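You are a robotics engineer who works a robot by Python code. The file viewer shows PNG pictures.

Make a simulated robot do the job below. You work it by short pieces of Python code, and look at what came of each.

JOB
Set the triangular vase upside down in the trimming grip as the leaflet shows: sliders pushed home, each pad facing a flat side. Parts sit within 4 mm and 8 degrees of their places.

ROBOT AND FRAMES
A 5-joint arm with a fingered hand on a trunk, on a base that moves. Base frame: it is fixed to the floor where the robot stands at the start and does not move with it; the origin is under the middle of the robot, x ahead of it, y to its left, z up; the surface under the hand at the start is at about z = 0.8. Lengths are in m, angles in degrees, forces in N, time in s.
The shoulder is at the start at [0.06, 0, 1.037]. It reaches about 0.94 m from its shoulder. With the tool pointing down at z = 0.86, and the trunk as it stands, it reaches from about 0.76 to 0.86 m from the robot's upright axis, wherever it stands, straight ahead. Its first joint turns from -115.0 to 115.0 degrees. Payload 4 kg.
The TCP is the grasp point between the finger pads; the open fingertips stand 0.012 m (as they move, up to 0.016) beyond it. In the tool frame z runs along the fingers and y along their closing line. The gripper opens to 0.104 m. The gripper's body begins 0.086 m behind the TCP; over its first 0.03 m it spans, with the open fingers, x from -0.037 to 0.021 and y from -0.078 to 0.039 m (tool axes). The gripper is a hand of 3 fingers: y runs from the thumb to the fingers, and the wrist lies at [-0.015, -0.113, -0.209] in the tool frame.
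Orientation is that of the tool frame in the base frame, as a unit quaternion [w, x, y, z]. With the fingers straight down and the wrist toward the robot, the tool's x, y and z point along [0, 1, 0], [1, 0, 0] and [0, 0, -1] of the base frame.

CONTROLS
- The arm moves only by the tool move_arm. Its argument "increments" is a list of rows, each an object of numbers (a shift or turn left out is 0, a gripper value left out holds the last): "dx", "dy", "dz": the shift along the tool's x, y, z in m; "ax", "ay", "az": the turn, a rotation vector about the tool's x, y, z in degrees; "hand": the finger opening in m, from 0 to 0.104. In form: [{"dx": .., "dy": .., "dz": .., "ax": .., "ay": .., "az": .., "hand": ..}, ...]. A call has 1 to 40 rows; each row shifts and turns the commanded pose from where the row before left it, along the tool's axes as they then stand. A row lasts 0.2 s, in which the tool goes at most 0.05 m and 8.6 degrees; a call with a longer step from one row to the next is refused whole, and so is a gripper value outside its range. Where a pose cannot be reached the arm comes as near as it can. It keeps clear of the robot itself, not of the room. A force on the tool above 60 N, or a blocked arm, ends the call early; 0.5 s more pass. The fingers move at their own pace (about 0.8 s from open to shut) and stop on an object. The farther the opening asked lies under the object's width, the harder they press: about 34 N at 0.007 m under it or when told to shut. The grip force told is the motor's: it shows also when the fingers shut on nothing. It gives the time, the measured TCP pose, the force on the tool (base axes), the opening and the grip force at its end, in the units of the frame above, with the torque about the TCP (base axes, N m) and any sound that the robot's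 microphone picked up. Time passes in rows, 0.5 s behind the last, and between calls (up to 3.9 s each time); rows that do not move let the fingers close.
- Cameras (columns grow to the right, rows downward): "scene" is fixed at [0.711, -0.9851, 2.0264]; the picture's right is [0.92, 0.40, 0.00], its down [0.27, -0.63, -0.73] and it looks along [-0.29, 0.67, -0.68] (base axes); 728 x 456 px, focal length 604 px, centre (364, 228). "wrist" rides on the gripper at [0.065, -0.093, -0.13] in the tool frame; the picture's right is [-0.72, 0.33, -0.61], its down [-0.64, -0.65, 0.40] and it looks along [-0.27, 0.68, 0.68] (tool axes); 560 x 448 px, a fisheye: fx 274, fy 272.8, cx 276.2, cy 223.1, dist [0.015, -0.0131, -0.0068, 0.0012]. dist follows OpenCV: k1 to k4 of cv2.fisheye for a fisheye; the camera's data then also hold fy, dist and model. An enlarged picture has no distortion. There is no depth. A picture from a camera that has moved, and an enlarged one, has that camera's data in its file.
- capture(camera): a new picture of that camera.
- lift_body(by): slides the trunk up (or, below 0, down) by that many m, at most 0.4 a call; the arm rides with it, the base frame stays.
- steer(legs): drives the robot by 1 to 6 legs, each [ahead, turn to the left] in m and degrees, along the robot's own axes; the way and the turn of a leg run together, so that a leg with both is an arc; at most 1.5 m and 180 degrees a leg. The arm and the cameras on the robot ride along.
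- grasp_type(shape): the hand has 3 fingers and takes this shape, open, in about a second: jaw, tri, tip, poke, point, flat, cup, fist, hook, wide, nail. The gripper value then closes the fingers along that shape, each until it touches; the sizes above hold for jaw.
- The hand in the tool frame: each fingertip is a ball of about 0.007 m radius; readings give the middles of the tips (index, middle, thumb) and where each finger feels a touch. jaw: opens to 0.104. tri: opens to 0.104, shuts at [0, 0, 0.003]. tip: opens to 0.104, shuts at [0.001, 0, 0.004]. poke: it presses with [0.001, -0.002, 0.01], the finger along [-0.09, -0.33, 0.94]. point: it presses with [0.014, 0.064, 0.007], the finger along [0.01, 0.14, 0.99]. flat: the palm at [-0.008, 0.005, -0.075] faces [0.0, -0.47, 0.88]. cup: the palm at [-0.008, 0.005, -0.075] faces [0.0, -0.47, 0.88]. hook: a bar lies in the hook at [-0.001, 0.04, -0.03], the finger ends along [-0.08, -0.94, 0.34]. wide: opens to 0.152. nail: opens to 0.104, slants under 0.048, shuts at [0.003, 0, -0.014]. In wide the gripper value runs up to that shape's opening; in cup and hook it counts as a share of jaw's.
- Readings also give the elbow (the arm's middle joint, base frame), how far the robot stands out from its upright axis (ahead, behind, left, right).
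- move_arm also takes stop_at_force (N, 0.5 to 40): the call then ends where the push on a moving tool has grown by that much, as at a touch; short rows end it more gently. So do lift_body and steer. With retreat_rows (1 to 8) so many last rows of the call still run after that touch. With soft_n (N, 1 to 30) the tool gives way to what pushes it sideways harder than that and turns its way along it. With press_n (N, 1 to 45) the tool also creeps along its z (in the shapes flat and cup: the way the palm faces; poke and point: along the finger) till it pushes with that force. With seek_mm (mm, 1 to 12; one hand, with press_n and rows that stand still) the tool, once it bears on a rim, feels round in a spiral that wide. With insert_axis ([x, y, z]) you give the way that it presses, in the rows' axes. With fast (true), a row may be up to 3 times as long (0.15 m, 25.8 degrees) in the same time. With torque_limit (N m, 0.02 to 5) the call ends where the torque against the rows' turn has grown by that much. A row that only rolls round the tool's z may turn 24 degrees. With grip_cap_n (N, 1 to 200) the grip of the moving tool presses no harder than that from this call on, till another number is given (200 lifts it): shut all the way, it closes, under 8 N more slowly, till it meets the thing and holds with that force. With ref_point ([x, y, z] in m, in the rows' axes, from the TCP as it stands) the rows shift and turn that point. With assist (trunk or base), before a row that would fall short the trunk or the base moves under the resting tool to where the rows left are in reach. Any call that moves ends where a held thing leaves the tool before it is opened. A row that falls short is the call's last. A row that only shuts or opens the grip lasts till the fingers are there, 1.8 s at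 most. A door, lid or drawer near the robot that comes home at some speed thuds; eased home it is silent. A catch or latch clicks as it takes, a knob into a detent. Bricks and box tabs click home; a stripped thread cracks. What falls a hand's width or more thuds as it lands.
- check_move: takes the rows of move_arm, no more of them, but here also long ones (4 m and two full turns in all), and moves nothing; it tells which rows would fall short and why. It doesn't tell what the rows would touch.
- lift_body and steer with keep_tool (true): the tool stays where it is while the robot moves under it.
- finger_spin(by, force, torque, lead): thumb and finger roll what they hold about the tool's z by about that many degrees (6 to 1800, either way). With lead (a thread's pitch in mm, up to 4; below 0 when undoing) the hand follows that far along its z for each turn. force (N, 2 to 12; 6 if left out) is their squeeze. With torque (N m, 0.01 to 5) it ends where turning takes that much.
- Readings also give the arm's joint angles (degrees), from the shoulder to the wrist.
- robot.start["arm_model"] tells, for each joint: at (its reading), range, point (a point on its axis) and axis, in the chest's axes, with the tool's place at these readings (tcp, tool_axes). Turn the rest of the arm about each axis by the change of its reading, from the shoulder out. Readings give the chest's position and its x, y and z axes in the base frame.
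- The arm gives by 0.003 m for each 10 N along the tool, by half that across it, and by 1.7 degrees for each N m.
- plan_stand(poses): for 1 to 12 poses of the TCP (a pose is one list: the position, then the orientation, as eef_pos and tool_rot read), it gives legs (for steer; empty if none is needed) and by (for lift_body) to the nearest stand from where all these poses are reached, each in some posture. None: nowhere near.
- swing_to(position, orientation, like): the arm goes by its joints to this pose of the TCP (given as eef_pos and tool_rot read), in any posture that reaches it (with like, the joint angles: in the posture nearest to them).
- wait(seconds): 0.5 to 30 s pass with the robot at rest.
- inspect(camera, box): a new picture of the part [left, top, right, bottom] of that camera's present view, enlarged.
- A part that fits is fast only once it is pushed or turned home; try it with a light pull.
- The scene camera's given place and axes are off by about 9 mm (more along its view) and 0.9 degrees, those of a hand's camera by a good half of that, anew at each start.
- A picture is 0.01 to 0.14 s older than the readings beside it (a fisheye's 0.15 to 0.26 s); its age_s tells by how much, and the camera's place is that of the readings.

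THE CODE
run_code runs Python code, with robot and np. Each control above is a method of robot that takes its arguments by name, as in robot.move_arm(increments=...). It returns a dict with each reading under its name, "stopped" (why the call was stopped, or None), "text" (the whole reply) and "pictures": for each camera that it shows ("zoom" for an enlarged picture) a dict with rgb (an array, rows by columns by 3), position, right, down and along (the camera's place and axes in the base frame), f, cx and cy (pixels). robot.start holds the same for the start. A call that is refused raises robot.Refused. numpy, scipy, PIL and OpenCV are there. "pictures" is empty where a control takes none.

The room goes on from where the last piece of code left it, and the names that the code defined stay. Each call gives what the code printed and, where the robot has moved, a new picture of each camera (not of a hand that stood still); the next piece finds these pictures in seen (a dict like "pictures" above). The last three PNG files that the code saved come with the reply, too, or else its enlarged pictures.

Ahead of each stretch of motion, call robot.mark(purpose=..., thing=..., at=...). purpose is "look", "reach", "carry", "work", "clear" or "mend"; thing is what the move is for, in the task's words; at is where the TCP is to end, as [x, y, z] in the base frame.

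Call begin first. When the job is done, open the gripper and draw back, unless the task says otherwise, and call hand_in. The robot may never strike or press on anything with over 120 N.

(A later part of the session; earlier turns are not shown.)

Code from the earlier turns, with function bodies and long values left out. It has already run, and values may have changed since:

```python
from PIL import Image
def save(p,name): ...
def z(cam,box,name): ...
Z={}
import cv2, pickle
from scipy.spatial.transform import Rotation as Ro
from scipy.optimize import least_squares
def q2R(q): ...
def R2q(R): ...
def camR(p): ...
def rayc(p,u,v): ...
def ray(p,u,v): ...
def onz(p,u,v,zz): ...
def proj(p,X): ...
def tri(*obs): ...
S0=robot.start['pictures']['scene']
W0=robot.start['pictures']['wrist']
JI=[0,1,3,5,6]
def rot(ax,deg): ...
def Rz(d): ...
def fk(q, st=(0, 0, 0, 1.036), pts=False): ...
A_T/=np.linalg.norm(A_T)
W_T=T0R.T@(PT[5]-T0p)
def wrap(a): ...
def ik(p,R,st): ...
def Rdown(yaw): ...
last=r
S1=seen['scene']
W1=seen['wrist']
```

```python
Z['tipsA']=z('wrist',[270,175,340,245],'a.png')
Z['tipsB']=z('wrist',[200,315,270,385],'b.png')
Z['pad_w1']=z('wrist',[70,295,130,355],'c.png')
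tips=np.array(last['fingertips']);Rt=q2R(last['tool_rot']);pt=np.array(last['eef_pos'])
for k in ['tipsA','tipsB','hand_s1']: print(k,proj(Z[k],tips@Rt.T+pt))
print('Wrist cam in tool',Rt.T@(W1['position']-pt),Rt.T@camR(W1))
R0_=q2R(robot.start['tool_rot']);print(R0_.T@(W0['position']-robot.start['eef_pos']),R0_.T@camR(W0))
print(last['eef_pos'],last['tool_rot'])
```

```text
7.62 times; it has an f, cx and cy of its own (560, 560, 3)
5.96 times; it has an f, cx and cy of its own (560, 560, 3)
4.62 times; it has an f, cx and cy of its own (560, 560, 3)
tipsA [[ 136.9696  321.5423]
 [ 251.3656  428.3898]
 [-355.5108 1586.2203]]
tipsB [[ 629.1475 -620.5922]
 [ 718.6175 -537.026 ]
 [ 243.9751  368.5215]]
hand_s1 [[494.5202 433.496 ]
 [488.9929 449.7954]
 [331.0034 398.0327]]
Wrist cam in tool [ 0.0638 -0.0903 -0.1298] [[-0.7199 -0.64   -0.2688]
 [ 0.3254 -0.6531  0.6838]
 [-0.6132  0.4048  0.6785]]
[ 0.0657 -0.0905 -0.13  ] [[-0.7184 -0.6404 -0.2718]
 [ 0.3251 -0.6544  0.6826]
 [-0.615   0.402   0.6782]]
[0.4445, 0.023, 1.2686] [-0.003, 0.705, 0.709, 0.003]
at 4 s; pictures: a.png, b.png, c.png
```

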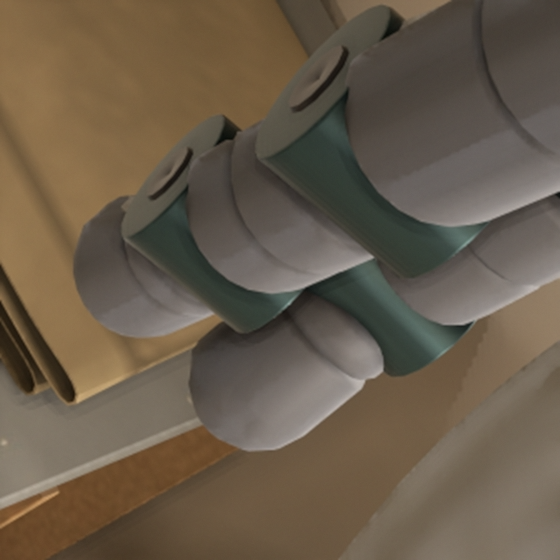

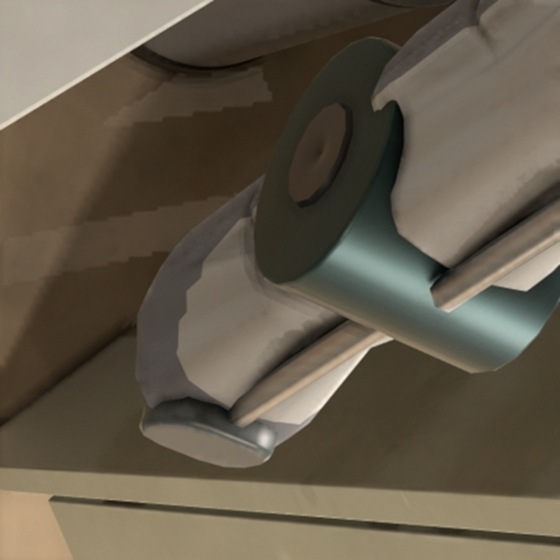

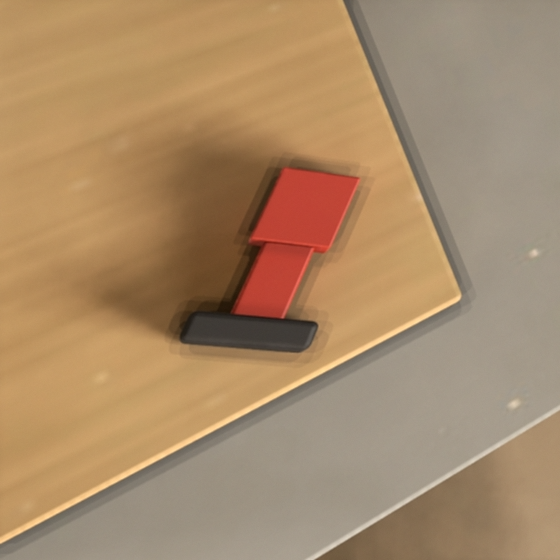

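```python
print(W0['position'],W1['position'],camR(W0),camR(W1))
# view registry: every picture belongs to a "shot" (scene or a wrist pose)
SHOT={'w0':dict(p=np.array(W0['position']),R=camR(W0)),'w1':dict(p=np.array(W1['position']),R=camR(W1))}
def shot_of(p):
    if np.linalg.norm(p['position']-S0['position'])<1e-6: return 'S'
    for k,s in SHOT.items():
        if np.linalg.norm(p['position']-s['p'])<1e-6: return k
    k='w%d'%len(SHOT);SHOT[k]=dict(p=np.array(p['position']),R=camR(p));return k
Z['S']=S0;Z['W0']=W0;Z['W1']=W1
OBS=[]
def ob(name,**kw):
    for k,uv in kw.items(): OBS.append((name,k,uv))
ob('Ai1',disc_s=(331,120),disc_w=(223,213),disc_w1=(220,228));ob('Ai2',disc_s=(355,120),disc_w=(226,189),disc_w1=(224,201))
ob('Ao1',disc_s=(314,55),disc_w=(124,171),disc_w1=(115,200));ob('Ao2',disc_s=(340,55),disc_w=(124,152),disc_w1=(120,174))
ob('Bi2',disc_s=(274,240),disc_w=(366,362),disc_w1=(364,362));ob('Bi1',disc_s=(290,260),disc_w=(387,356),disc_w1=(388,353))
ob('Bo2',disc_s=(203,284),disc_w=(404,457),disc_w1=(394,455));ob('Bo1',disc_s=(222,299),disc_w=(428,449),disc_w1=(423,444))
ob('Ci2',disc_s=(467,256),disc_w=(387,200),disc_w1=(408,186));ob('Ci1',disc_s=(474,236),disc_w=(367,181),disc_w1=(389,167))
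ob('Co2',disc_s=(554,291),disc_w1=(456,137));ob('Co1',disc_s=(560,270),disc_w1=(436,116))
ob('b1',shelf=(376,79),pad_w1=(459,297),W0=(144,327));ob('b4',rack_s=(667,393),sl_w1=(489,184),W0=(73,76))
ob('t1',S=(533,434),counter=(265,58));ob('cnt',shelf=(303,411),counter=(328,300))
ob('rod1',rack_s=(411,61),sl_w1=(67,104));ob('rod2',rack_s=(479,108),sl_w1=(238,111));ob('rod3',rack_s=(548,157),sl_w1=(378,117))
ob('s1h',sl_s1=(402,315),sl_w1=(112,453))
ob('p1a',pad_w=(338,95),pad_w1=(284,168),shelf=(405,16));ob('p1b',pad_w=(464,119),pad_w1=(359,177),shelf=(406,32))
ob('lf',S=(513,254),W0=(123,125),W1=(103,197))
# points fixed to the tool: (tool point, picture, uv, tool pose)
TOBS=[]
tp1=(np.array(last['eef_pos']),q2R(last['tool_rot']));tp0=(np.array(robot.start['eef_pos']),R0_)
TOBS+=[(tips[0],'tipsA',(140,268),tp1),(tips[1],'tipsA',(255,385),tp1),(tips[2],'tipsB',(220,365),tp1),(tips[2],'hand_s1',(320,380),tp1),(tips[1],'hand_s1',(480,434),tp1),(tips[2],'vase_s',(312,372),tp0)]
CAL=dict(S=np.zeros(6),W=np.zeros(6),shots={})
def corr(p,cal=None):
    cal=cal or CAL;k=shot_of(p);R=camR(p);pos=np.array(p['position'])
    d=cal['S'] if k=='S' else cal['W']+cal['shots'].get(k,0)
    R2=R@Ro.from_rotvec(d[3:]).as_matrix();o=dict(p);o['position']=pos+R@d[:3];o['right'],o['down'],o['along']=R2.T;return o
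LM={}
def BA(extra=None,shotsig=(0.0005,0.001),verbose=True):
    names=sorted({o[0] for o in OBS});[shot_of(Z[o[1]]) for o in OBS];sh=list(SHOT)
    X0=[LM[n] if n in LM else tri(*[(corr(Z[k]),*uv) for m,k,uv in OBS if m==n])[0] for n in names]
    x0=np.r_[CAL['S'],CAL['W'],np.concatenate([CAL['shots'].get(k,np.zeros(6)) for k in sh]),np.ravel(X0)]
    def un(x): return dict(S=x[:6],W=x[6:12],shots={k:x[12+6*i:18+6*i] for i,k in enumerate(sh)}),dict(zip(names,x[12+6*len(sh):].reshape(-1,3)))
    keys={o[1] for o in OBS}|{o[1] for o in TOBS}
    def sig(k): return 0.7 if k in('S','W0','W1') or Z[k].get('model') else 1.5
    def f(x):
        cal,L=un(x);C={k:corr(Z[k],cal) for k in keys}
        r=[((proj(C[k],L[n])[0]-uv)/sig(k)) for n,k,uv in OBS]
        for t,k,uv,(p,R) in TOBS:
            X=R@t+p;s=0.0013*Z[k]['f']/np.linalg.norm(X-Z[k]['position']);r.append((proj(C[k],X)[0]-uv)/s)
        r+=[x[:3]/0.007,x[3:6]/0.01,x[6:9]/0.0035,x[9:12]/0.006]
        for k in sh: r+=[cal['shots'][k][:3]/shotsig[0],cal['shots'][k][3:]/shotsig[1]]
        if extra: r.append(extra(L))
        return np.concatenate(r)
    s=least_squares(f,x0,loss='soft_l1',f_scale=2,x_scale=0.001);cal,L=un(s.x);CAL.update(cal);LM.update(L)
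    if verbose:
        r=f(s.x)
        for i,o in enumerate(OBS+TOBS):
            if np.abs(r[2*i:2*i+2]).max()>1.8: print('  res',o[:3],r[2*i:2*i+2].round(1))
        print('S',CAL['S'],'W',CAL['W'],'cost',s.cost)
def flat(L):
    zz=np.array([L[n][2] for n in L if n[0] in 'ABC' and len(n)==3]);return np.r_[(zz-zz.mean())/0.0005,(L['b1'][2]-L['b4'][2])/0.0007,(L['rod1'][2]-L['rod3'][2])/0.001]
BA(flat)
for n in LM: print(n,LM[n])
```

```text
[0.3534 0.0844 1.1503] [0.3538 0.0852 1.3989] [[ 0.3292 -0.6508  0.6841]
 [-0.7217 -0.6407 -0.2622]
 [ 0.6089 -0.4074 -0.6805]] [[ 0.3295 -0.6495  0.6853]
 [-0.7232 -0.6402 -0.2592]
 [ 0.6071 -0.4102 -0.6807]]
  res ('Ao2', 'disc_s', (340, 55)) [-2.2 -0.5]
  res ('Ao2', 'disc_w', (124, 152)) [ 1.1 -2.8]
  res ('Bo2', 'disc_s', (203, 284)) [-0.4 -3.1]
  res ('t1', 'counter', (265, 58)) [-0.2  2.1]
  res ('lf', 'W1', (103, 197)) [-0.5  1.9]
S [ 0.0012 -0.0003 -0.0063 -0.0098  0.0036  0.0045] W [-0.0009  0.0036  0.0046 -0.0032  0.0041 -0.0075] cost 32.30106952217383
Ai1 [0.6687 0.0504 0.8282]
Ai2 [0.6812 0.0564 0.8282]
Ao1 [0.6482 0.0938 0.828 ]
Ao2 [0.6599 0.0998 0.8274]
Bi1 [ 0.6709 -0.0514  0.8281]
Bi2 [ 0.6593 -0.0431  0.8281]
Bo1 [ 0.6437 -0.0906  0.8281]
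Bo2 [ 0.6311 -0.0817  0.8273]
Ci1 [0.7575 0.0026 0.8281]
Ci2 [ 0.7566 -0.0118  0.8281]
Co1 [ 0.8039 -0.0015  0.8282]
Co2 [ 0.8029 -0.017   0.8281]
b1 [0.4149 0.0387 0.8088]
b4 [0.6298 0.409  0.8087]
cnt [ 0.5041 -0.3822  0.9101]
lf [0.6315 0.2605 0.8035]
p1a [0.4191 0.1105 0.8331]
p1b [0.4273 0.091  0.8321]
rod1 [0.4772 0.4241 0.9557]
rod2 [0.5158 0.4018 0.9557]
rod3 [0.5542 0.3792 0.9556]
s1h [0.3907 0.3424 0.8478]
t1 [ 0.7976 -0.2507  0.7945]
at 4 s; pictures: none, as the robot has not moved
```

```python
def OZ(k,uv,zz): return onz(corr(Z[k]),*uv,zz)
def ang(v): return np.degrees(np.arctan2(v[1],v[0]))
inn=[(LM[c+'i1']+LM[c+'i2'])/2 for c in 'ABC'];out=[(LM[c+'o1']+LM[c+'o2'])/2 for c in 'ABC']
DC=np.mean(inn+out,0);print('disc',DC,[(round(ang(a-DC),1),round(np.linalg.norm(a-DC),4)) for a in inn+out])
print('table edge',OZ('shelf',(210,0),0.797),OZ('shelf',(678,455),0.797),OZ('wheel',(651,41),0.797),LM['t1'])
tU=LM['t1']-OZ('wheel',(651,41),0.797);TA=ang(tU);print('table dir',TA)
def uw(p): return (Rz(-TA)@np.array([p[0],p[1],0]))[:2].round(3)
for n,k,uv,h in [('tableL','wheel',(651,41),.797),('shelf foot','shelf',(271,324),0),('shelf foot2','shelf',(290,315),0),('benchleg','shelf',(246,142),0),('wheel leg','wheel',(271,398),0),('wheel c .5','wheel',(205,262),.5),('wheel c .55','wheel',(205,262),.55),('wheel e .5','wheel',(382,182),.5),('wheel far','wheel',(568,72),.5),('wheelleg2','wheel',(582,232),0),('legtop .45','wheel',(240,265),.45),('legtop .5','wheel',(240,265),.5),('legtop .4','wheel',(240,265),.4),('counterfoot','counter',(78,266),0),('cfoot2','counter',(238,555),0),('ctop','counter',(328,300),.91),('ctop2','counter',(470,558),.91),('wallbase','rack_s',(520,155),.797),('wallbase2','S',(540,203),.797)]:
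    X=OZ(k,uv,h);print(n,X,uw(X))
print('disc uw',uw(DC),'leaflet',uw(LM['lf']))
print('leaflet top',tri((corr(S1),570,162),(corr(W1),108,66)),'leaf bottom R',OZ('W1',(234,171),.8))
# sliders (top faces at 0.848)
for n,pts in dict(s1=[(349,293),(418,280),(456,336),(386,351)],s2=[(183,166),(255,161),(273,218),(199,224)]).items():
    P=np.array([OZ('sl_s1',uv,0.848) for uv in pts]);print(n,P.mean(0),[ (round(ang(P[(i+1)%4]-P[i]),1),round(np.linalg.norm(P[(i+1)%4]-P[i]),4)) for i in range(4)])
print('holes',OZ('sl_s1',(402,315),.848),OZ('sl_s1',(228,191),.848))
print('s3 edge',OZ('vase_s1',(189,175),.848),OZ('vase_s1',(190,232),.812))
for n,k,pts in [('p2','sl_s1',[(463,184),(518,195),(501,237),(445,226)]),('p3','sl_s1',[(356,36),(409,37),(408,78),(352,77)]),('p1','pad_w',[(338,95),(464,119),(415,232),(280,212)])]:
    P=np.array([OZ(k,uv,0.8325) for uv in pts]);print(n,P.mean(0),[ (round(ang(P[(i+1)%4]-P[i]),1),round(np.linalg.norm(P[(i+1)%4]-P[i]),4)) for i in range(4)])
print('pad1 plate',[OZ('pad_w',uv,.8325) for uv in [(180,337),(400,358),(160,378),(383,405),(308,220),(390,232)]])
print('rack',ang(LM['rod3']-LM['rod1']))
print('vase tip',tri((corr(Z['vase_s1']),370,135),(corr(Z['vase_w1']),215,70)))
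```

```text
disc [0.6987 0.0005 0.828 ] [(np.float64(114.1), np.float64(0.058)), (np.float64(-125.1), np.float64(0.0584)), (np.float64(-5.0), np.float64(0.0586)), (np.float64(114.9), np.float64(0.1061)), (np.float64(-125.3), np.float64(0.1061)), (np.float64(-5.3), np.float64(0.1052))]
table edge [0.2142 0.0838 0.797 ] [ 0.7795 -0.2364  0.797 ] [0.0634 0.1867 0.797 ] [ 0.7976 -0.2507  0.7945]
table dir -30.779276687305558
tableL [0.0634 0.1867 0.797 ] [-0.041  0.193]
shelf foot [0.2375 0.22   0.    ] [0.091 0.311]
shelf foot2 [0.2571 0.2449 0.    ] [0.096 0.342]
benchleg [0.0724 0.5133 0.    ] [-0.2    0.478]
wheel leg [-0.5532 -0.1153  0.    ] [-0.416 -0.382]
wheel c .5 [-0.4641 -0.187   0.5   ] [-0.303 -0.398]
wheel c .55 [-0.4257 -0.2131  0.55  ] [-0.257 -0.401]
wheel e .5 [-0.3219  0.0365  0.5   ] [-0.295 -0.133]
wheel far [-0.1827  0.3513  0.5   ] [-0.337  0.208]
wheelleg2 [-0.24    0.4154  0.    ] [-0.419  0.234]
legtop .45 [-0.4526 -0.1452  0.45  ] [-0.315 -0.356]
legtop .5 [-0.4157 -0.1718  0.5   ] [-0.269 -0.36 ]
legtop .4 [-0.4895 -0.1185  0.4   ] [-0.36  -0.352]
counterfoot [ 0.5293 -0.4128  0.    ] [ 0.666 -0.084]
cfoot2 [ 0.1965 -1.1295  0.    ] [ 0.747 -0.87 ]
ctop [ 0.5065 -0.3818  0.91  ] [ 0.631 -0.069]
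ctop2 [ 0.3658 -0.6642  0.91  ] [ 0.654 -0.383]
wallbase [0.5166 0.5762 0.797 ] [0.149 0.759]
wallbase2 [0.6554 0.5163 0.797 ] [0.299 0.779]
disc uw [0.6   0.358] leaflet [0.409 0.547]
leaflet top (array([0.7071, 0.3959, 1.0562]), [0.0001, 0.0001]) leaf bottom R [1.0011 0.0593 0.8   ]
s1 [0.3908 0.3423 0.848 ] [(np.float64(39.0), np.float64(0.0275)), (np.float64(-47.5), np.float64(0.0335)), (np.float64(-139.3), np.float64(0.0279)), (np.float64(131.8), np.float64(0.0343))]
s2 [0.3075 0.3837 0.848 ] [(np.float64(29.5), np.float64(0.028)), (np.float64(-59.3), np.float64(0.0343)), (np.float64(-149.6), np.float64(0.0285)), (np.float64(119.9), np.float64(0.0347))]
holes [0.3908 0.3421 0.848 ] [0.3075 0.3844 0.848 ]
s3 edge [0.1953 0.2987 0.848 ] [0.1971 0.2969 0.812 ]
p2 [0.3958 0.4301 0.8325] [(np.float64(5.4), np.float64(0.0216)), (np.float64(-87.0), np.float64(0.0267)), (np.float64(-174.1), np.float64(0.0218)), (np.float64(92.7), np.float64(0.0269))]
p3 [0.3304 0.5056 0.8325] [(np.float64(21.6), np.float64(0.0212)), (np.float64(-72.9), np.float64(0.0265)), (np.float64(-158.3), np.float64(0.0222)), (np.float64(105.0), np.float64(0.0267))]
p1 [0.4131 0.097  0.8325] [(np.float64(-67.9), np.float64(0.0211)), (np.float64(-159.6), np.float64(0.0215)), (np.float64(112.2), np.float64(0.0212)), (np.float64(20.2), np.float64(0.0216))]
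pad1 plate [array([0.3769, 0.1003, 0.8325]), array([0.3894, 0.0706, 0.8325]), array([0.371 , 0.098 , 0.8325]), array([0.3823, 0.0676, 0.8325]), array([0.4001, 0.0987, 0.8325]), array([0.405 , 0.0868, 0.8325])]
rack -30.254049362593843
vase tip (array([0.3318, 0.1775, 1.0119]), [0.0023, 0.0023])
at 4 s; pictures: none, as the robot has not moved
```

```python
from PIL import ImageDraw
def grid(p,name,box=None,scale=1,step=50,pts=None,lines=None):
    im=Image.fromarray(p['rgb'])
    if box is None: box=[0,0,im.width,im.height]
    im=im.crop(box).resize((int((box[2]-box[0])*scale),int((box[3]-box[1])*scale)),Image.BICUBIC);d=ImageDraw.Draw(im)
    T=lambda u,v:((u+.5-box[0])*scale,(v+.5-box[1])*scale)
    if step:
        for x in range(-(-box[0]//step)*step,box[2],step):
            for y in range(-(-box[1]//step)*step,box[3],step):
                a,b=T(x,y);d.line([a-2,b,a+2,b],fill=(0,255,255));d.line([a,b-2,a,b+2],fill=(0,255,255))
            d.text((T(x,0)[0]+2,1),str(x),fill=(255,255,0))
        for y in range(-(-box[1]//step)*step,box[3],step): d.text((1,T(0,y)[1]+2),str(y),fill=(255,255,0))
    for L in (lines or []): d.line([T(*q) for q in L],fill=(0,255,0),width=1)
    for q in (pts if pts is not None else []):
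        a,b=T(*q);d.ellipse([a-2,b-2,a+2,b+2],outline=(255,0,255))
    im.save(name)
grid(Z['vase_s1'],'a.png',[170,20,420,160],4,20)
grid(Z['vase_s1'],'b.png',[170,130,420,450],3,20)
Z['vase_w1b']=z('wrist',[0,288,45,360],'c.png')
```

```text
1.12 times; it has an f, cx and cy of its own (560, 560, 3)
at 4 s; pictures: a.png, b.png, c.png
```

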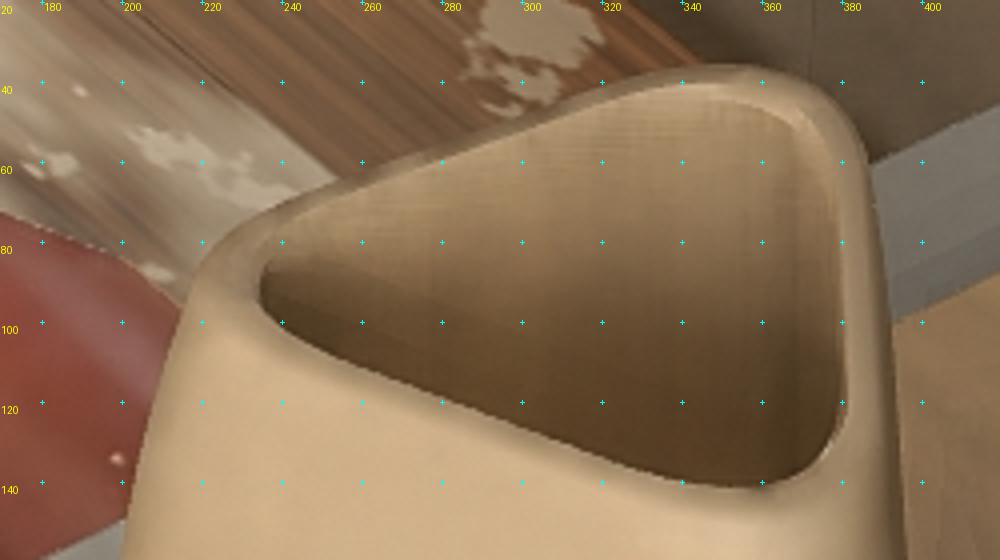

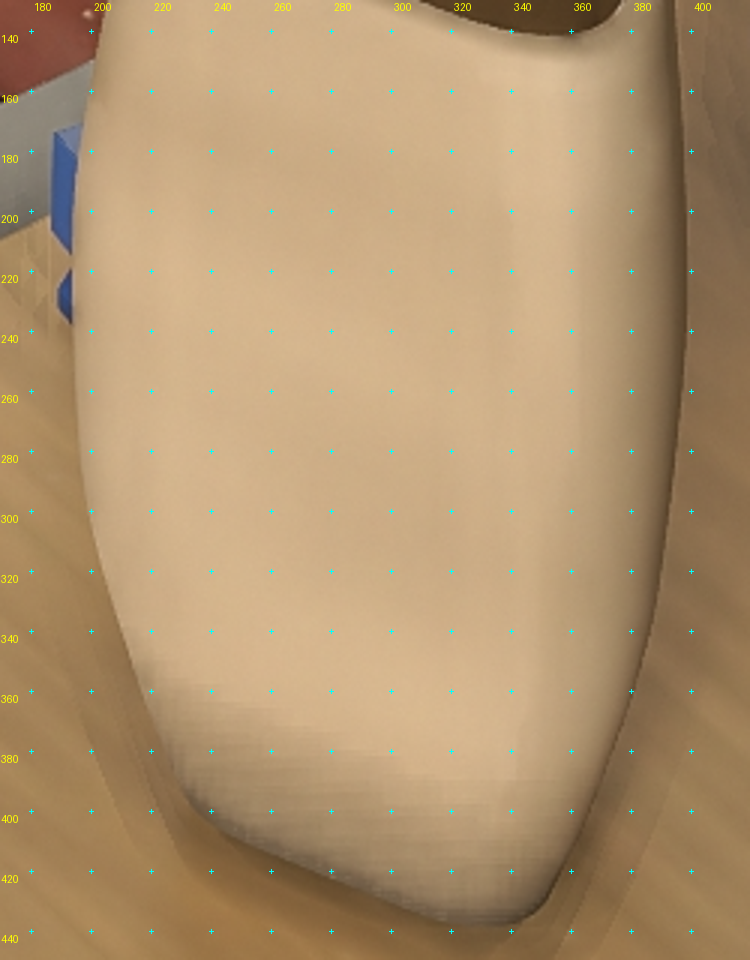

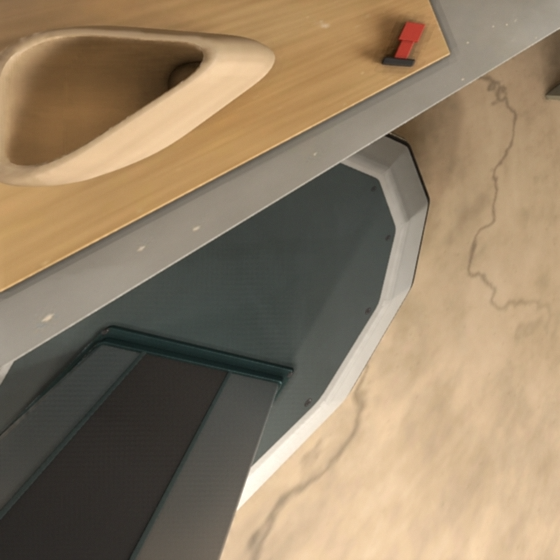

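```python
from scipy.spatial import ConvexHull
BZ=0.809
def rtri(a,rc,nu,n=8):
    # rounded triangle: inradius a, corner radius rc, flat normal heading nu
    P=[]
    for k in range(3):
        c=np.radians(nu+60+120*k);cc=2*(a-rc)*np.array([np.cos(c),np.sin(c)])
        for t in np.radians(np.linspace(nu+120*k,nu+120*k+120,n)): P.append(cc+rc*np.array([np.cos(t),np.sin(t)]))
    return np.array(P)
def sd_poly(P,q):
    A=P;B=np.roll(P,-1,0);d=B-A;t=np.clip(((q-A)*d).sum(1)/((d*d).sum(1)+1e-12),0,1);ds=np.linalg.norm(A+t[:,None]*d-q,axis=1).min()
    return -ds if cv2.pointPolygonTest(P.astype(np.float32),(float(q[0]),float(q[1])),False)>0 else ds
def vase_pts(x):
    cx,cy,nu,H,a0,a1,a2,a3,a4,k,ai,ki=x
    from scipy.interpolate import CubicSpline
    cs=CubicSpline([0,.25,.5,.75,1],[a0,a1,a2,a3,a4]);rings=[]
    for t in np.linspace(0,1,17):
        a=float(cs(t));r_=rtri(a,k*a,nu,12);rings.append(np.c_[r_+[cx,cy],np.full(len(r_),BZ+t*H)])
    r_=rtri(ai,ki*ai,nu,12);return rings,np.c_[r_+[cx,cy],np.full(len(r_),BZ+H)]
sil_s=[(356,35.5),(380,50),(386,60),(393,100),(396,140),(398.5,220),(396,280),(387,340),(375,374),(360,413),(350,433),(333,438.5),(300,430),(260,414),(236,402),(220,366),(200,305),(194.5,240),(196,190),(203,135),(215,94),(225,79),(240,70),(280,55.5),(320,41)]
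rim_s=[(234.5,91),(240,101.5),(260,112),(300,126),(330,136.5),(352,141),(370,137),(380,124),(380.5,100),(379,70),(370,50),(350,43.5),(320,47),(280,61),(245,77)]
sil_w=[(274,58),(240,38),(150,28),(70,26),(0,48),(25,185),(100,178),(200,122),(255,83)]
rim_w=[(203,55),(150,41),(70,36),(25,55),(10,110),(12,158),(35,166),(100,133),(170,88)]
cs_,cw_=corr(Z['vase_s1']),corr(Z['vase_w1b'])
def fv(x):
    rings,rim=vase_pts(x);allp=np.vstack(rings);r=[]
    for c,sil,rm,s in[(cs_,sil_s,rim_s,1),(cw_,sil_w,rim_w,4)]:
        uv=proj(c,allp);hull=uv[ConvexHull(uv).vertices];r+=[sd_poly(hull,np.array(q))/s for q in sil];ur=proj(c,rim);r+=[sd_poly(ur,np.array(q))/s for q in rm]
    r+=[(x[8]-x[10]-0.004)/0.002,(x[4]-2*x[5]+x[6]+0.006)/0.005,(x[5]-2*x[6]+x[7]+0.004)/0.005,(x[6]-2*x[7]+x[8]+0.004)/0.005]
    return np.array(r)
s=least_squares(fv,[0.295,0.2,-97,0.19,0.024,0.033,0.035,0.034,0.03,0.5,0.026,0.45],x_scale=[.001,.001,1,.001,.001,.001,.001,.001,.001,.02,.001,.02],loss='soft_l1');VX=s.x
print(VX,s.cost,fv(VX).round(1));print('uw',uw(VX[:2]),'nu room',VX[2]-TA)
rings,rim=vase_pts(VX)
grid(Z['vase_s1'],'a.png',[150,0,450,456],2,0,lines=[proj(cs_,np.vstack([r_,r_[:1]])) for r_ in rings[::4]+[rim]])
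grid(Z['vase_w1b'],'b.png',[0,0,320,220],2,0,lines=[proj(cw_,np.vstack([r_,r_[:1]])) for r_ in rings[::4]+[rim]])
```

```text
[  0.2935   0.2108 -97.5606   0.1907   0.0223   0.0329   0.0371   0.037    0.0303   0.5185   0.0267   0.5627] 22.315787052383644 [-0.5 -2.7  0.   0.6  0.9 -0.7  0.1  0.3 -2.4 -1.   1.3 -1.4 -0.9 -0.5  2.6  0.1  1.7 -0.1 -1.4  0.2  1.8 -0.3 -0.   0.3  0.5  0.1  0.1  0.3 -0.7 -1.3 -0.2
  0.7 -0.4  0.9  1.1  0.5 -0.8  0.3  0.5 -1.9  0.6 -0.5 -0.  -0.2 -0.  -0.6  0.9  0.4  0.5  1.2 -0.3 -0.4 -1.9 -3.8 -1.8  0.6  0.4  0.3 -0.2 -0.1 -0.1 -0.5]
uw [0.144 0.331] nu room -66.78134402609803
at 4 s; pictures: a.png, b.png
```

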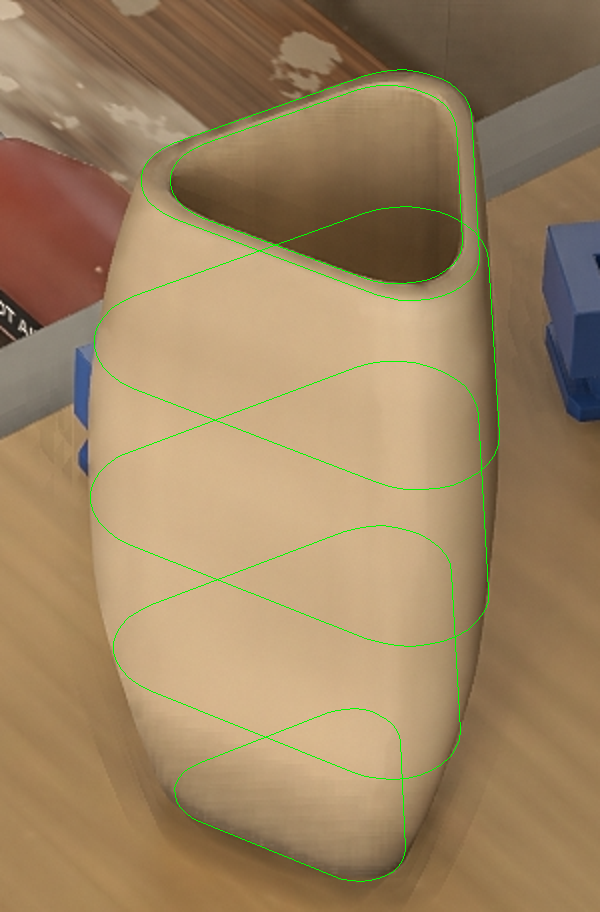

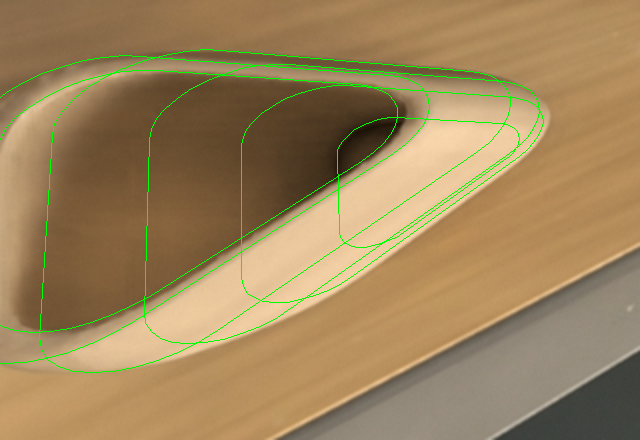

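```python
import time
Z['base']=z('scene',[180,270,400,456],'a.png');cb=corr(Z['base'])
th=np.radians(np.arange(0,361,5))
def circ(c,r,zz): return np.c_[c[0]+r*np.cos(th),c[1]+r*np.sin(th),np.full(len(th),zz)]
grid(Z['base'],'a.png',None,1.5,50,lines=[proj(cb,circ((0,0),0.286,0.25)),proj(cb,circ((0,0),0.286,0.05))])
Z['boss_w1']=z('wrist',[185,225,228,268],'b.png');Z['boss_s']=z('scene',[495,308,540,342],'c.png')
for k,n in[('boss_w1','b.png'),('boss_s','c.png')]:
    c=corr(Z[k]);r_=rtri(0.0267,0.015,-5.2,10)+DC[:2];r_=np.vstack([r_,r_[:1]])
    grid(Z[k],n,None,1.3,50,lines=[proj(c,np.c_[r_,np.full(len(r_),0.828)])])
```

```text
2.45 times; it has an f, cx and cy of its own (456, 728, 3)
7.62 times; it has an f, cx and cy of its own (560, 560, 3)
13.41 times; it has an f, cx and cy of its own (456, 728, 3)
at 4 s; pictures: a.png, b.png, c.png
```

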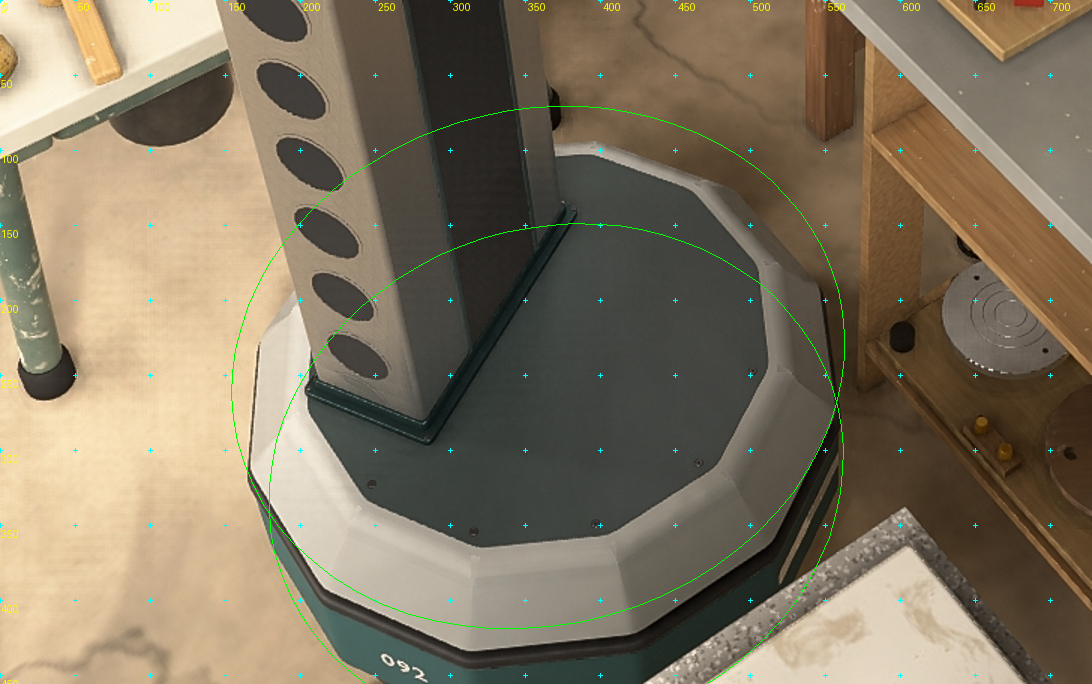

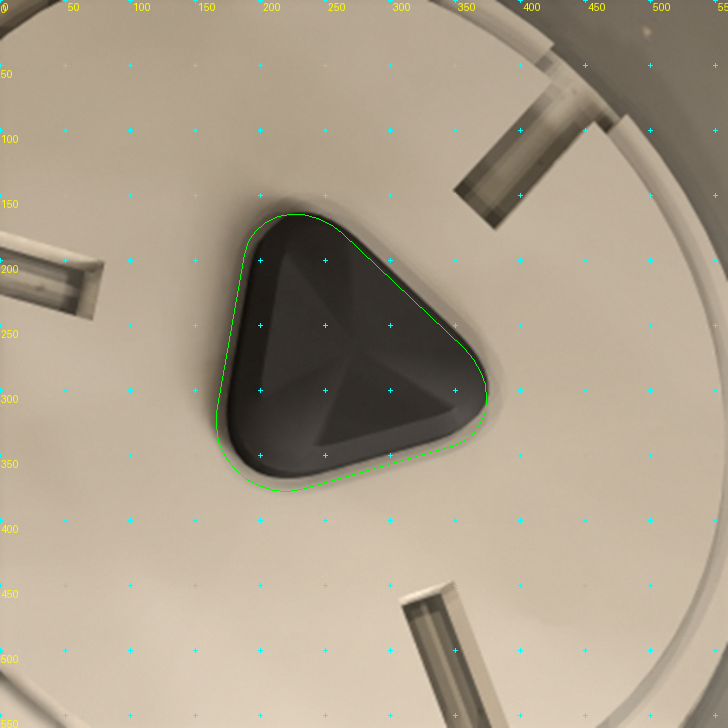

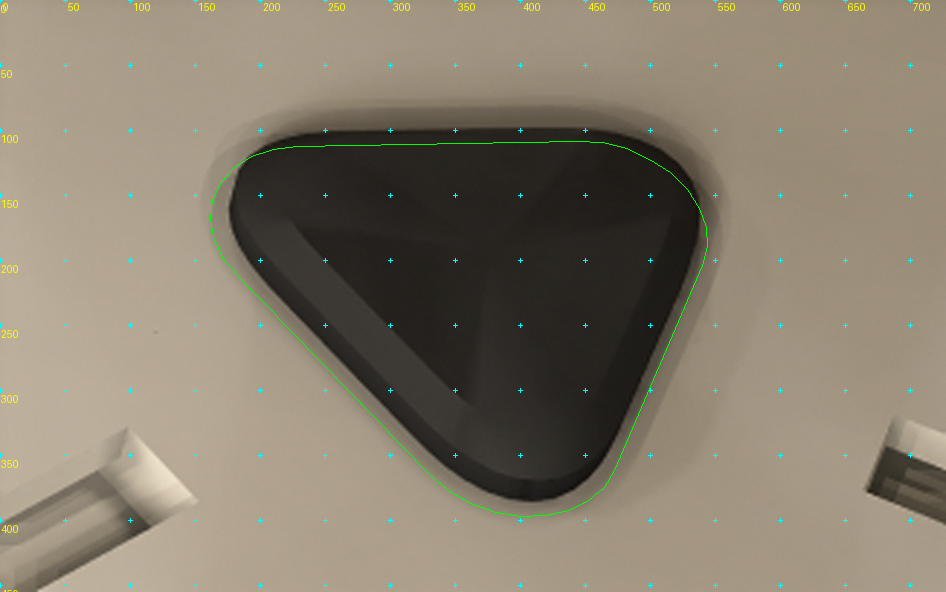

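```python
for h in (0.16,0.2,0.24):
    print(h,[(OZ('base',uv,h)[:2].round(3).tolist(),round(float(np.hypot(*OZ('base',uv,h)[:2])),3)) for uv in [(172,230),(165,313),(215,395),(314,434),(423,423),(513,364),(556,278),(547,192)]])
for h in (0.26,0.29):
    print('top',h,[(OZ('base',uv,h)[:2].round(3).tolist()) for uv in [(205,267),(246,335),(319,365),(406,357),(478,312),(512,245),(507,177),(462,125),(394,103)]])
    print('col',h,[(OZ('base',uv,h)[:2].round(3).tolist()) for uv in [(203,261),(287,295),(384,143)]])
Z['cnt0']=z('wrist',[195,330,420,448],'a.png')
Z['cnt1']=z('wrist',[180,345,330,448],'b.png')
Z['chest']=z('scene',[150,30,360,260],'c.png')
```

```text
0.16 [([-0.29, -0.064], 0.297), ([-0.221, -0.185], 0.288), ([-0.089, -0.263], 0.277), ([0.062, -0.258], 0.265), ([0.188, -0.187], 0.265), ([0.263, -0.061], 0.27), ([0.264, 0.086], 0.278), ([0.194, 0.218], 0.291)]
0.2 [([-0.269, -0.084], 0.281), ([-0.201, -0.202], 0.285), ([-0.072, -0.278], 0.287), ([0.076, -0.274], 0.284), ([0.199, -0.204], 0.285), ([0.272, -0.081], 0.284), ([0.274, 0.063], 0.281), ([0.205, 0.192], 0.28)]
0.24 [([-0.247, -0.104], 0.268), ([-0.181, -0.219], 0.284), ([-0.054, -0.294], 0.299), ([0.09, -0.289], 0.303), ([0.21, -0.221], 0.305), ([0.282, -0.101], 0.3), ([0.283, 0.04], 0.286), ([0.216, 0.166], 0.272)]
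top 0.26 [[-0.161, -0.146], [-0.055, -0.213], [0.056, -0.212], [0.154, -0.157], [0.213, -0.06], [0.212, 0.053], [0.158, 0.154], [0.057, 0.213], [-0.055, 0.21]]
col 0.26 [[-0.169, -0.139], [-0.035, -0.139], [-0.034, 0.137]]
top 0.29 [[-0.146, -0.161], [-0.042, -0.226], [0.067, -0.225], [0.164, -0.171], [0.221, -0.076], [0.22, 0.035], [0.167, 0.135], [0.069, 0.193], [-0.042, 0.189]]
col 0.29 [[-0.154, -0.154], [-0.023, -0.154], [-0.021, 0.118]]
1.70 times; it has an f, cx and cy of its own (560, 560, 3)
2.72 times; it has an f, cx and cy of its own (560, 560, 3)
1.98 times; it has an f, cx and cy of its own (456, 728, 3)
at 4 s; pictures: a.png, b.png, c.png
```

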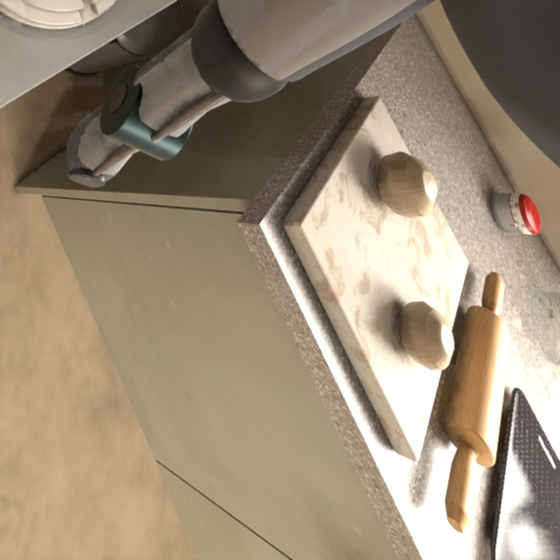

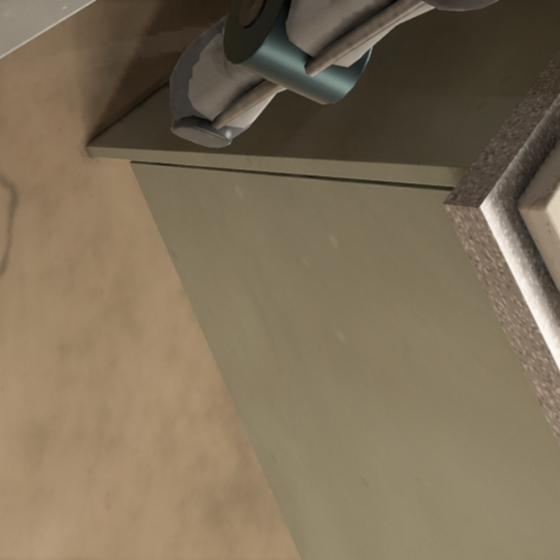

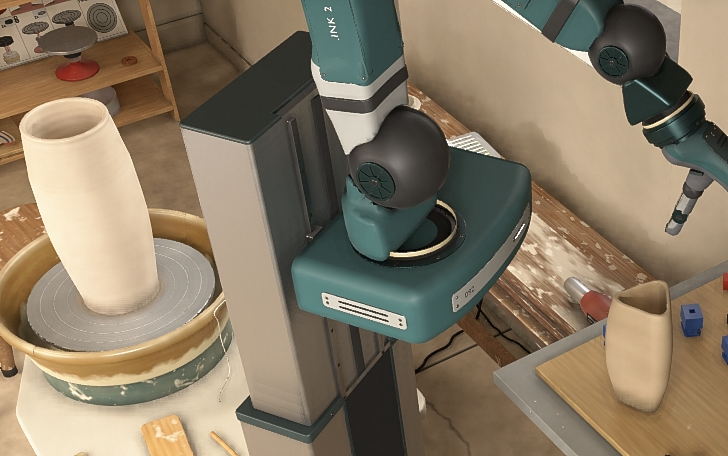

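```python
for uv,h in [((258,223),.91),((422,559),.91),((243,219),.875),((16,190),0),((45,197),.1),((157,461),.1),((243,212),.87),((66,150),0)]: print(uv,h,uw(OZ('cnt0',uv,h)))
for uv,h in [((388,409),.91),((318,455),.91),((430,455),.91)]: print('S',uw(OZ('S',uv,h)))
print('W0 ctr foot',uw(OZ('W0',(208,375),0)))
print('chest',[OZ('chest',uv,1.283-0.11)[:2] for uv in [(297,262),(425,305),(530,172)]],OZ('chest',(415,343),1.283-0.2))
def room2base(u,w): return (Rz(TA)@np.array([u,w,0]))[:2]
def ST(u,w,h,H): x,y=room2base(u,w);return (x,y,h+TA,H)
def e(h,pitch=0): 
    h=np.radians(h);p=np.radians(pitch);return np.array([np.cos(h)*np.cos(p),np.sin(h)*np.cos(p),np.sin(p)])
def Raxis(az,theta,roll):
    """tool orientation with roll axis at heading az (base), theta from straight down, roll 0 = tool x to the left"""
    a=e(az,theta-90);x=e(az+90);R=np.c_[x,np.cross(a,x),a]@np.c_[[1,0,0],np.cross(A_T,[1,0,0]),A_T].T
    return R@rot(A_T,roll)
def solve_az(p,st,theta,roll,off=np.zeros(3)):
    # point p = TCP + R@off
    az=ang(np.array(p[:2])-np.array(st[:2]));sh=np.array(st[:2])+0.06*e(st[2])[:2]
    for i in range(30):
        R=Raxis(az,theta,roll);w=np.array(p)-R@off+R@W_T;d=(w[:2]-sh);t=np.array(p[:2])-sh
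        lat=d@e(az+90)[:2];az+=np.degrees(lat/np.linalg.norm(t))
    return az,Raxis(az,theta,roll)
print(Raxis(0,37,0).round(2),Raxis(0,90,90).round(2))
VC=np.array([VX[0],VX[1],0.9])
off=np.array([0,0,-0.008])
for pick in [(0.28,-0.03,90),(0.31,-0.05,90),(0.31,-0.1,90),(0.31,-0.05,60),(0.32,-0.1,45),(0.34,-0.15,20)]:
    for roll in (90,-90):
      for H in (1.47,1.3):
        st=ST(*pick,H);az,R=solve_az(VC,st,85,roll,off);q,o,m=ik(VC-R@off,R,st);print(pick,roll,H,round(az-TA,1),q[JI].round(0),round(m))
for place in [(0.31,-0.2,90),(0.31,-0.3,90),(0.31,-0.4,90),(0.33,-0.3,45),(0.33,-0.4,45),(0.35,-0.3,10)]:
    for roll in (-90,90):
        st=ST(*place,1.25);P=np.r_[DC[:2],0.93];az,R=solve_az(P,st,95,roll,off);q,o,m=ik(P-R@off,R,st);print(place,roll,round(az-TA,1),None if q is None else q[JI].round(0),round(m))
```

```text
(258, 223) 0.91 [ 0.628 -0.067]
(422, 559) 0.91 [ 0.632 -0.449]
(243, 219) 0.875 [ 0.636 -0.071]
(16, 190) 0 [ 0.665 -0.085]
(45, 197) 0.1 [ 0.69  -0.117]
(157, 461) 0.1 [ 0.691 -0.744]
(243, 212) 0.87 [ 0.644 -0.069]
(66, 150) 0 [ 0.821 -0.08 ]
S [ 0.63  -0.071]
S [ 0.629 -0.24 ]
S [ 0.755 -0.065]
W0 ctr foot [ 0.668 -0.076]
chest [array([-0.0362, -0.0913]), array([ 0.1398, -0.1016]), array([0.1343, 0.1883])] [ 0.1031 -0.0763  1.083 ]
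[[ 0.  1. -0.]
 [ 1. -0.  0.]
 [-0. -0. -1.]] [[ 0.   0.6  0.8]
 [ 0.  -0.8  0.6]
 [ 1.  -0.  -0. ]]
(0.28, -0.03, 90) 90 1.47 109.0 [ -19.  128.   82. -115.   90.] 0
(0.28, -0.03, 90) 90 1.3 109.0 [ -19.  104.  121. -129.   90.] -14
(0.28, -0.03, 90) -90 1.47 119.5 [ -30.  123.   90. -118.  -90.] -3
(0.28, -0.03, 90) -90 1.3 119.5 [ -30.   99.  127. -131.  -90.] -16
(0.31, -0.05, 90) 90 1.47 112.5 [ -22.  126.   80. -111.   90.] 4
(0.31, -0.05, 90) 90 1.3 112.5 [ -22.  100.  119. -124.   90.] -9
(0.31, -0.05, 90) -90 1.47 122.1 [ -32.  121.   88. -114.  -90.] 1
(0.31, -0.05, 90) -90 1.3 122.1 [ -32.   96.  125. -125.  -90.] -10
(0.31, -0.1, 90) 90 1.47 109.8 [ -20.  124.   76. -105.   90.] 10
(0.31, -0.1, 90) 90 1.3 109.8 [ -20.   96.  116. -117.   90.] -2
(0.31, -0.1, 90) -90 1.47 118.4 [ -28.  118.   84. -108.  -90.] 7
(0.31, -0.1, 90) -90 1.3 118.4 [ -28.   91.  121. -118.  -90.] -3
(0.31, -0.05, 60) 90 1.47 116.2 [ -56.  125.   78. -108.   90.] 7
(0.31, -0.05, 60) 90 1.3 116.2 [ -56.   98.  118. -121.   90.] -6
(0.31, -0.05, 60) -90 1.47 125.3 [ -65.  120.   86. -111.  -90.] 4
(0.31, -0.05, 60) -90 1.3 125.3 [ -65.   93.  123. -122.  -90.] -7
(0.32, -0.1, 45) 90 1.47 115.4 [-70. 122.  72. -99.  90.] 16
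(0.32, -0.1, 45) 90 1.3 115.4 [ -70.   94.  112. -111.   90.] 4
(0.32, -0.1, 45) -90 1.47 123.2 [ -78.  117.   81. -102.  -90.] 13
(0.32, -0.1, 45) -90 1.3 123.2 [ -78.   89.  117. -111.  -90.] 4
(0.34, -0.15, 20) 90 1.47 115.4 [-95. 122.  60. -87.  90.] 17
(0.34, -0.15, 20) 90 1.3 115.4 [-95.  91. 102. -98.  90.] 17
(0.34, -0.15, 20) -90 1.47 122.0 [-102.  115.   70.  -90.  -90.] 10
(0.34, -0.15, 20) -90 1.3 122.0 [-102.   86.  107.  -98.  -90.] 10
(0.31, -0.2, 90) -90 62.8 [  27.   78.  107. -100.  -90.] 15
(0.31, -0.2, 90) 90 56.8 [  33.   83.  101. -100.   90.] 15
(0.31, -0.3, 90) -90 66.8 [ 23.  81.  90. -86. -90.] 29
(0.31, -0.3, 90) 90 61.5 [ 29.  86.  85. -85.  90.] 30
(0.31, -0.4, 90) -90 69.7 [ 20.  87.  68. -70. -90.] 45
(0.31, -0.4, 90) 90 65.1 [ 25.  93.  61. -69.  90.] 46
(0.33, -0.3, 45) -90 72.4 [-27.  80.  92. -87. -90.] 28
(0.33, -0.3, 45) 90 67.0 [-22.  85.  87. -87.  90.] 28
(0.33, -0.4, 45) -90 74.7 [-30.  87.  69. -71. -90.] 44
(0.33, -0.4, 45) 90 70.0 [-25.  92.  62. -70.  90.] 45
(0.35, -0.3, 10) -90 76.2 [-66.  81.  88. -84. -90.] 31
(0.35, -0.3, 10) 90 71.0 [-61.  86.  82. -84.  90.] 31
at 4 s; pictures: none, as the robot has not moved
```

```python
def sim_legs(s,legs,n=20):
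    u,w,h=s;P=[(u,w,h)]
    for d,t in legs:
        for i in range(n):
            hm=np.radians(h+t/n/2);u+=d/n*np.cos(hm);w+=d/n*np.sin(hm);h+=t/n;P.append((u,w,h))
    return np.array(P)
def dbox(p,b): 
    dx=np.maximum(np.maximum(b[0]-p[:,0],p[:,0]-b[1]),0);dy=np.maximum(np.maximum(b[2]-p[:,1],p[:,1]-b[3]),0);return np.hypot(dx,dy).min()
FOOT=np.vstack([0.286*np.c_[np.cos(th),np.sin(th)],[[x,y] for x in(-0.06,0,0.06) for y in(-0.326,0.326)]])
COL=np.array([[-0.17,-0.14],[-0.17,0.14],[-0.035,-0.14],[-0.035,0.14],[-0.17,0],[-0.04,0.17],[-0.04,-0.17],[0.16,0.17],[0.16,-0.17]])
def base_clear(P):
    o=dict(shelf=9,counter=9,wleg=9,wtable=9,table=9,ctop=9)
    for u,w,h in P:
        R=Rz(h)[:2,:2];F=FOOT@R.T+[u,w];C=COL@R.T+[u,w]
        for k,v in dict(shelf=dbox(F,(0.088,0.9,0.308,0.7)),counter=dbox(F,(0.65,1.3,-2,-0.068)),wleg=dbox(F,(-0.9,-0.385,-0.42,0.27)),wtable=dbox(C[:5],(-0.9,-0.26,-0.41,0.24)),table=dbox(C[:5],(-0.045,0.82,0.19,0.8)),ctop=dbox(C,(0.625,1.3,-2,-0.062))).items(): o[k]=round(min(o[k],v),3)
    return o
def stand(r=None):
    r=r or last;c=np.array(r['chest position']);ax=np.array(r['chest axes']);return (c[0],c[1],ang(ax[0]),c[2])
def room(r=None):
    s=stand(r);return (*uw(s[:2]),s[2]-TA)
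print(room())
def fitlegs(s,goal,mk,x0):
    f=lambda x:np.r_[(sim_legs(s,mk(x))[-1]-goal)*[1000,1000,3],0.01*(x-np.array(x0))*np.where(np.abs(x0)>2,1,200)]
    return mk(least_squares(f,x0).x)
legs=fitlegs(room(),np.array([0.335,-0.065,45]),lambda x:[[0,75],[x[0],0],[0,x[1]],[x[2],x[3]]],[-0.19,-88,0.32,28])
P=sim_legs(room(),legs);print(np.round(legs,3),P[::20].round(3),base_clear(P))
l2=fitlegs(P[-1],np.array([0.335,-0.27,0]),lambda x:[[x[0],x[1]],[x[2],x[3]]],[-0.33,45,0.17,-90]);P2=sim_legs(P[-1],l2);print(np.round(l2,3),P2[::20].round(3),base_clear(P2))
off=np.array([0,-0.009,0.006])*np.array([1,-1,1])
for thp in (85,80,75):
  for H in (1.46,1.38):
    st=ST(*P[-1],H);az,R=solve_az(np.r_[VX[:2],0.904],st,thp,-90,off);q,o,m=ik(np.r_[VX[:2],0.904]-R@off,R,st)
    st2=ST(*P2[-1],H);Pp=np.r_[DC[:2],0.924];az2,R2=solve_az(Pp,st2,180-thp,90,off);q2,o,m2=ik(Pp-R2@off,R2,st2)
    print(thp,H,round(az-TA,1),q[JI].round(0),round(m),'|',round(az2-TA,1),None if q2 is None else q2[JI].round(0),round(m2),'yaw err',round((az+az2-VX[2]+5.2+60)%120-60,1))
```

```text
(np.float64(-0.001), np.float64(0.0), np.float64(30.779276687305558))
[[  0.     75.   ]
 [ -0.232   0.   ]
 [  0.    -90.737]
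 [  0.319  29.957]] [[ -0.001   0.     30.779]
 [ -0.001   0.    105.779]
 [  0.062  -0.223 105.779]
 [  0.062  -0.223  15.042]
 [  0.335  -0.065  45.   ]] {'shelf': np.float64(0.035), 'counter': np.float64(0.029), 'wleg': np.float64(0.053), 'wtable': np.float64(0.039), 'table': np.float64(0.105), 'ctop': np.float64(0.057)}
[[ -0.372  50.562]
 [  0.203 -95.562]] [[ 0.335 -0.065 45.   ]
 [ 0.214 -0.404 95.562]
 [ 0.335 -0.27  -0.   ]] {'shelf': np.float64(0.087), 'counter': np.float64(0.029), 'wleg': np.float64(0.268), 'wtable': np.float64(0.283), 'table': np.float64(0.181), 'ctop': np.float64(0.057)}
85 1.46 127.7 [ -83.  116.   88. -109.  -90.] 6 | 69.2 None -99 yaw err -2.0
85 1.38 127.7 [ -83.  103.  107. -115.  -90.] 0 | 69.2 [-69. 110.  57. -83.  90.] 32 yaw err -2.0
80 1.46 127.7 [ -83.  112.   93. -105.  -90.] 10 | 69.2 None -99 yaw err -2.0
80 1.38 127.7 [ -83.   99.  111. -110.  -90.] 5 | 69.2 [-69. 116.  48. -84.  90.] 31 yaw err -2.0
75 1.46 127.7 [ -83.  108.   97. -101.  -90.] 14 | 69.2 None -99 yaw err -2.0
75 1.38 127.7 [ -83.   96.  114. -105.  -90.] 10 | 69.2 [-69. 123.  36. -84.  90.] 31 yaw err -2.0
at 4 s; pictures: none, as the robot has not moved
```

```python
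c=corr(Z['hand_s1']);pt,Rt=tp1
def on_tool_x(c,uv,x,pt,Rt):
    o,d=ray(c,*uv);o=Rt.T@(o-pt);d=Rt.T@d;return o+d*(x-o[0])/d[0]
for n,uv,x in [('wrist',(253,98),-0.015),('flange',(322,218),-0.015),('knuckleM',(457,320),-0.011),('PIPm',(494,378),-0.011),('DIPm',(491,407),-0.011),('tipm',(480,434),-0.011),('thumbbase',(362,302),0),('thumb2',(350,322),0),('thumbIP',(334,360),0),('thumbtip',(320,380),0),('heel',(305,265),-0.02),('palm1',(375,300),-0.02),('palm2',(420,328),-0.02),('back1',(385,220),-0.005),('back2',(468,292),-0.005)]: print(n,on_tool_x(c,uv,x,pt,Rt).round(3))
print('mm/px',np.linalg.norm(pt-c['position'])/c['f']*1000)
robot.mark(purpose='reach',thing='triangular vase',at=[0.58,-0.13,1.4])
r=robot.lift_body(by=0.13)
r=robot.steer(legs=[[0,75],[-0.232,0],[0,-90.7],[0.25,23.5]]);last=r;print(r['text']);print(room(),sim_legs((-0.001,0,30.78),[[0,75],[-0.232,0],[0,-90.7],[0.25,23.5]])[-1])
```

```text
wrist [-0.015 -0.11  -0.211]
flange [-0.015 -0.06  -0.136]
knuckleM [-0.011  0.035 -0.08 ]
PIPm [-0.011  0.065 -0.042]
DIPm [-0.011  0.065 -0.018]
tipm [-0.011  0.061  0.006]
thumbbase [ 0.    -0.034 -0.07 ]
thumb2 [ 0.    -0.041 -0.052]
thumbIP [ 0.    -0.05  -0.017]
thumbtip [ 0.    -0.06   0.002]
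heel [-0.02  -0.069 -0.102]
palm1 [-0.02  -0.019 -0.087]
palm2 [-0.02   0.013 -0.074]
back1 [-0.005 -0.021 -0.139]
back2 [-0.005  0.039 -0.099]
mm/px 0.7053978582140489
clock: 16.1
eef_pos: [0.6272, -0.1696, 1.4007]
tool_rot: [-0.003, 0.659, 0.752, 0.003]
wrist_force: [0.0, 0.5, -0.9]
torque: [0.0, -0.03, 0.02]
finger_gap: 0.1034
finger_force: 0.0
shape: jaw
fingertips: [[0.0062, 0.0579, 0.0031], [-0.011, 0.0592, 0.0045], [0.0001, -0.059, 0.0027]]
joint angles: [-0.8, -15.7, 0.0, 135.3, 0.0, 23.5, 0.6]
elbow: [0.195, -0.2432, 1.75]
trunk travel left (down, up): [-0.927, 0.063]
robot x, y, heading: [0.1921, -0.2438, 7.2]
stands out: [0.518, 0.286, 0.326, 0.326]
chest position: [0.1901, -0.2459, 1.4148]
chest axes: [[0.992, 0.1264, 0.0015], [-0.1264, 0.992, 0.0001], [-0.0015, -0.0002, 1.0]]
(np.float64(0.289), np.float64(-0.114), np.float64(38.04073837346111)) [ 0.2836 -0.1112 38.58  ]
at 16 s; pictures: scene, wrist
```

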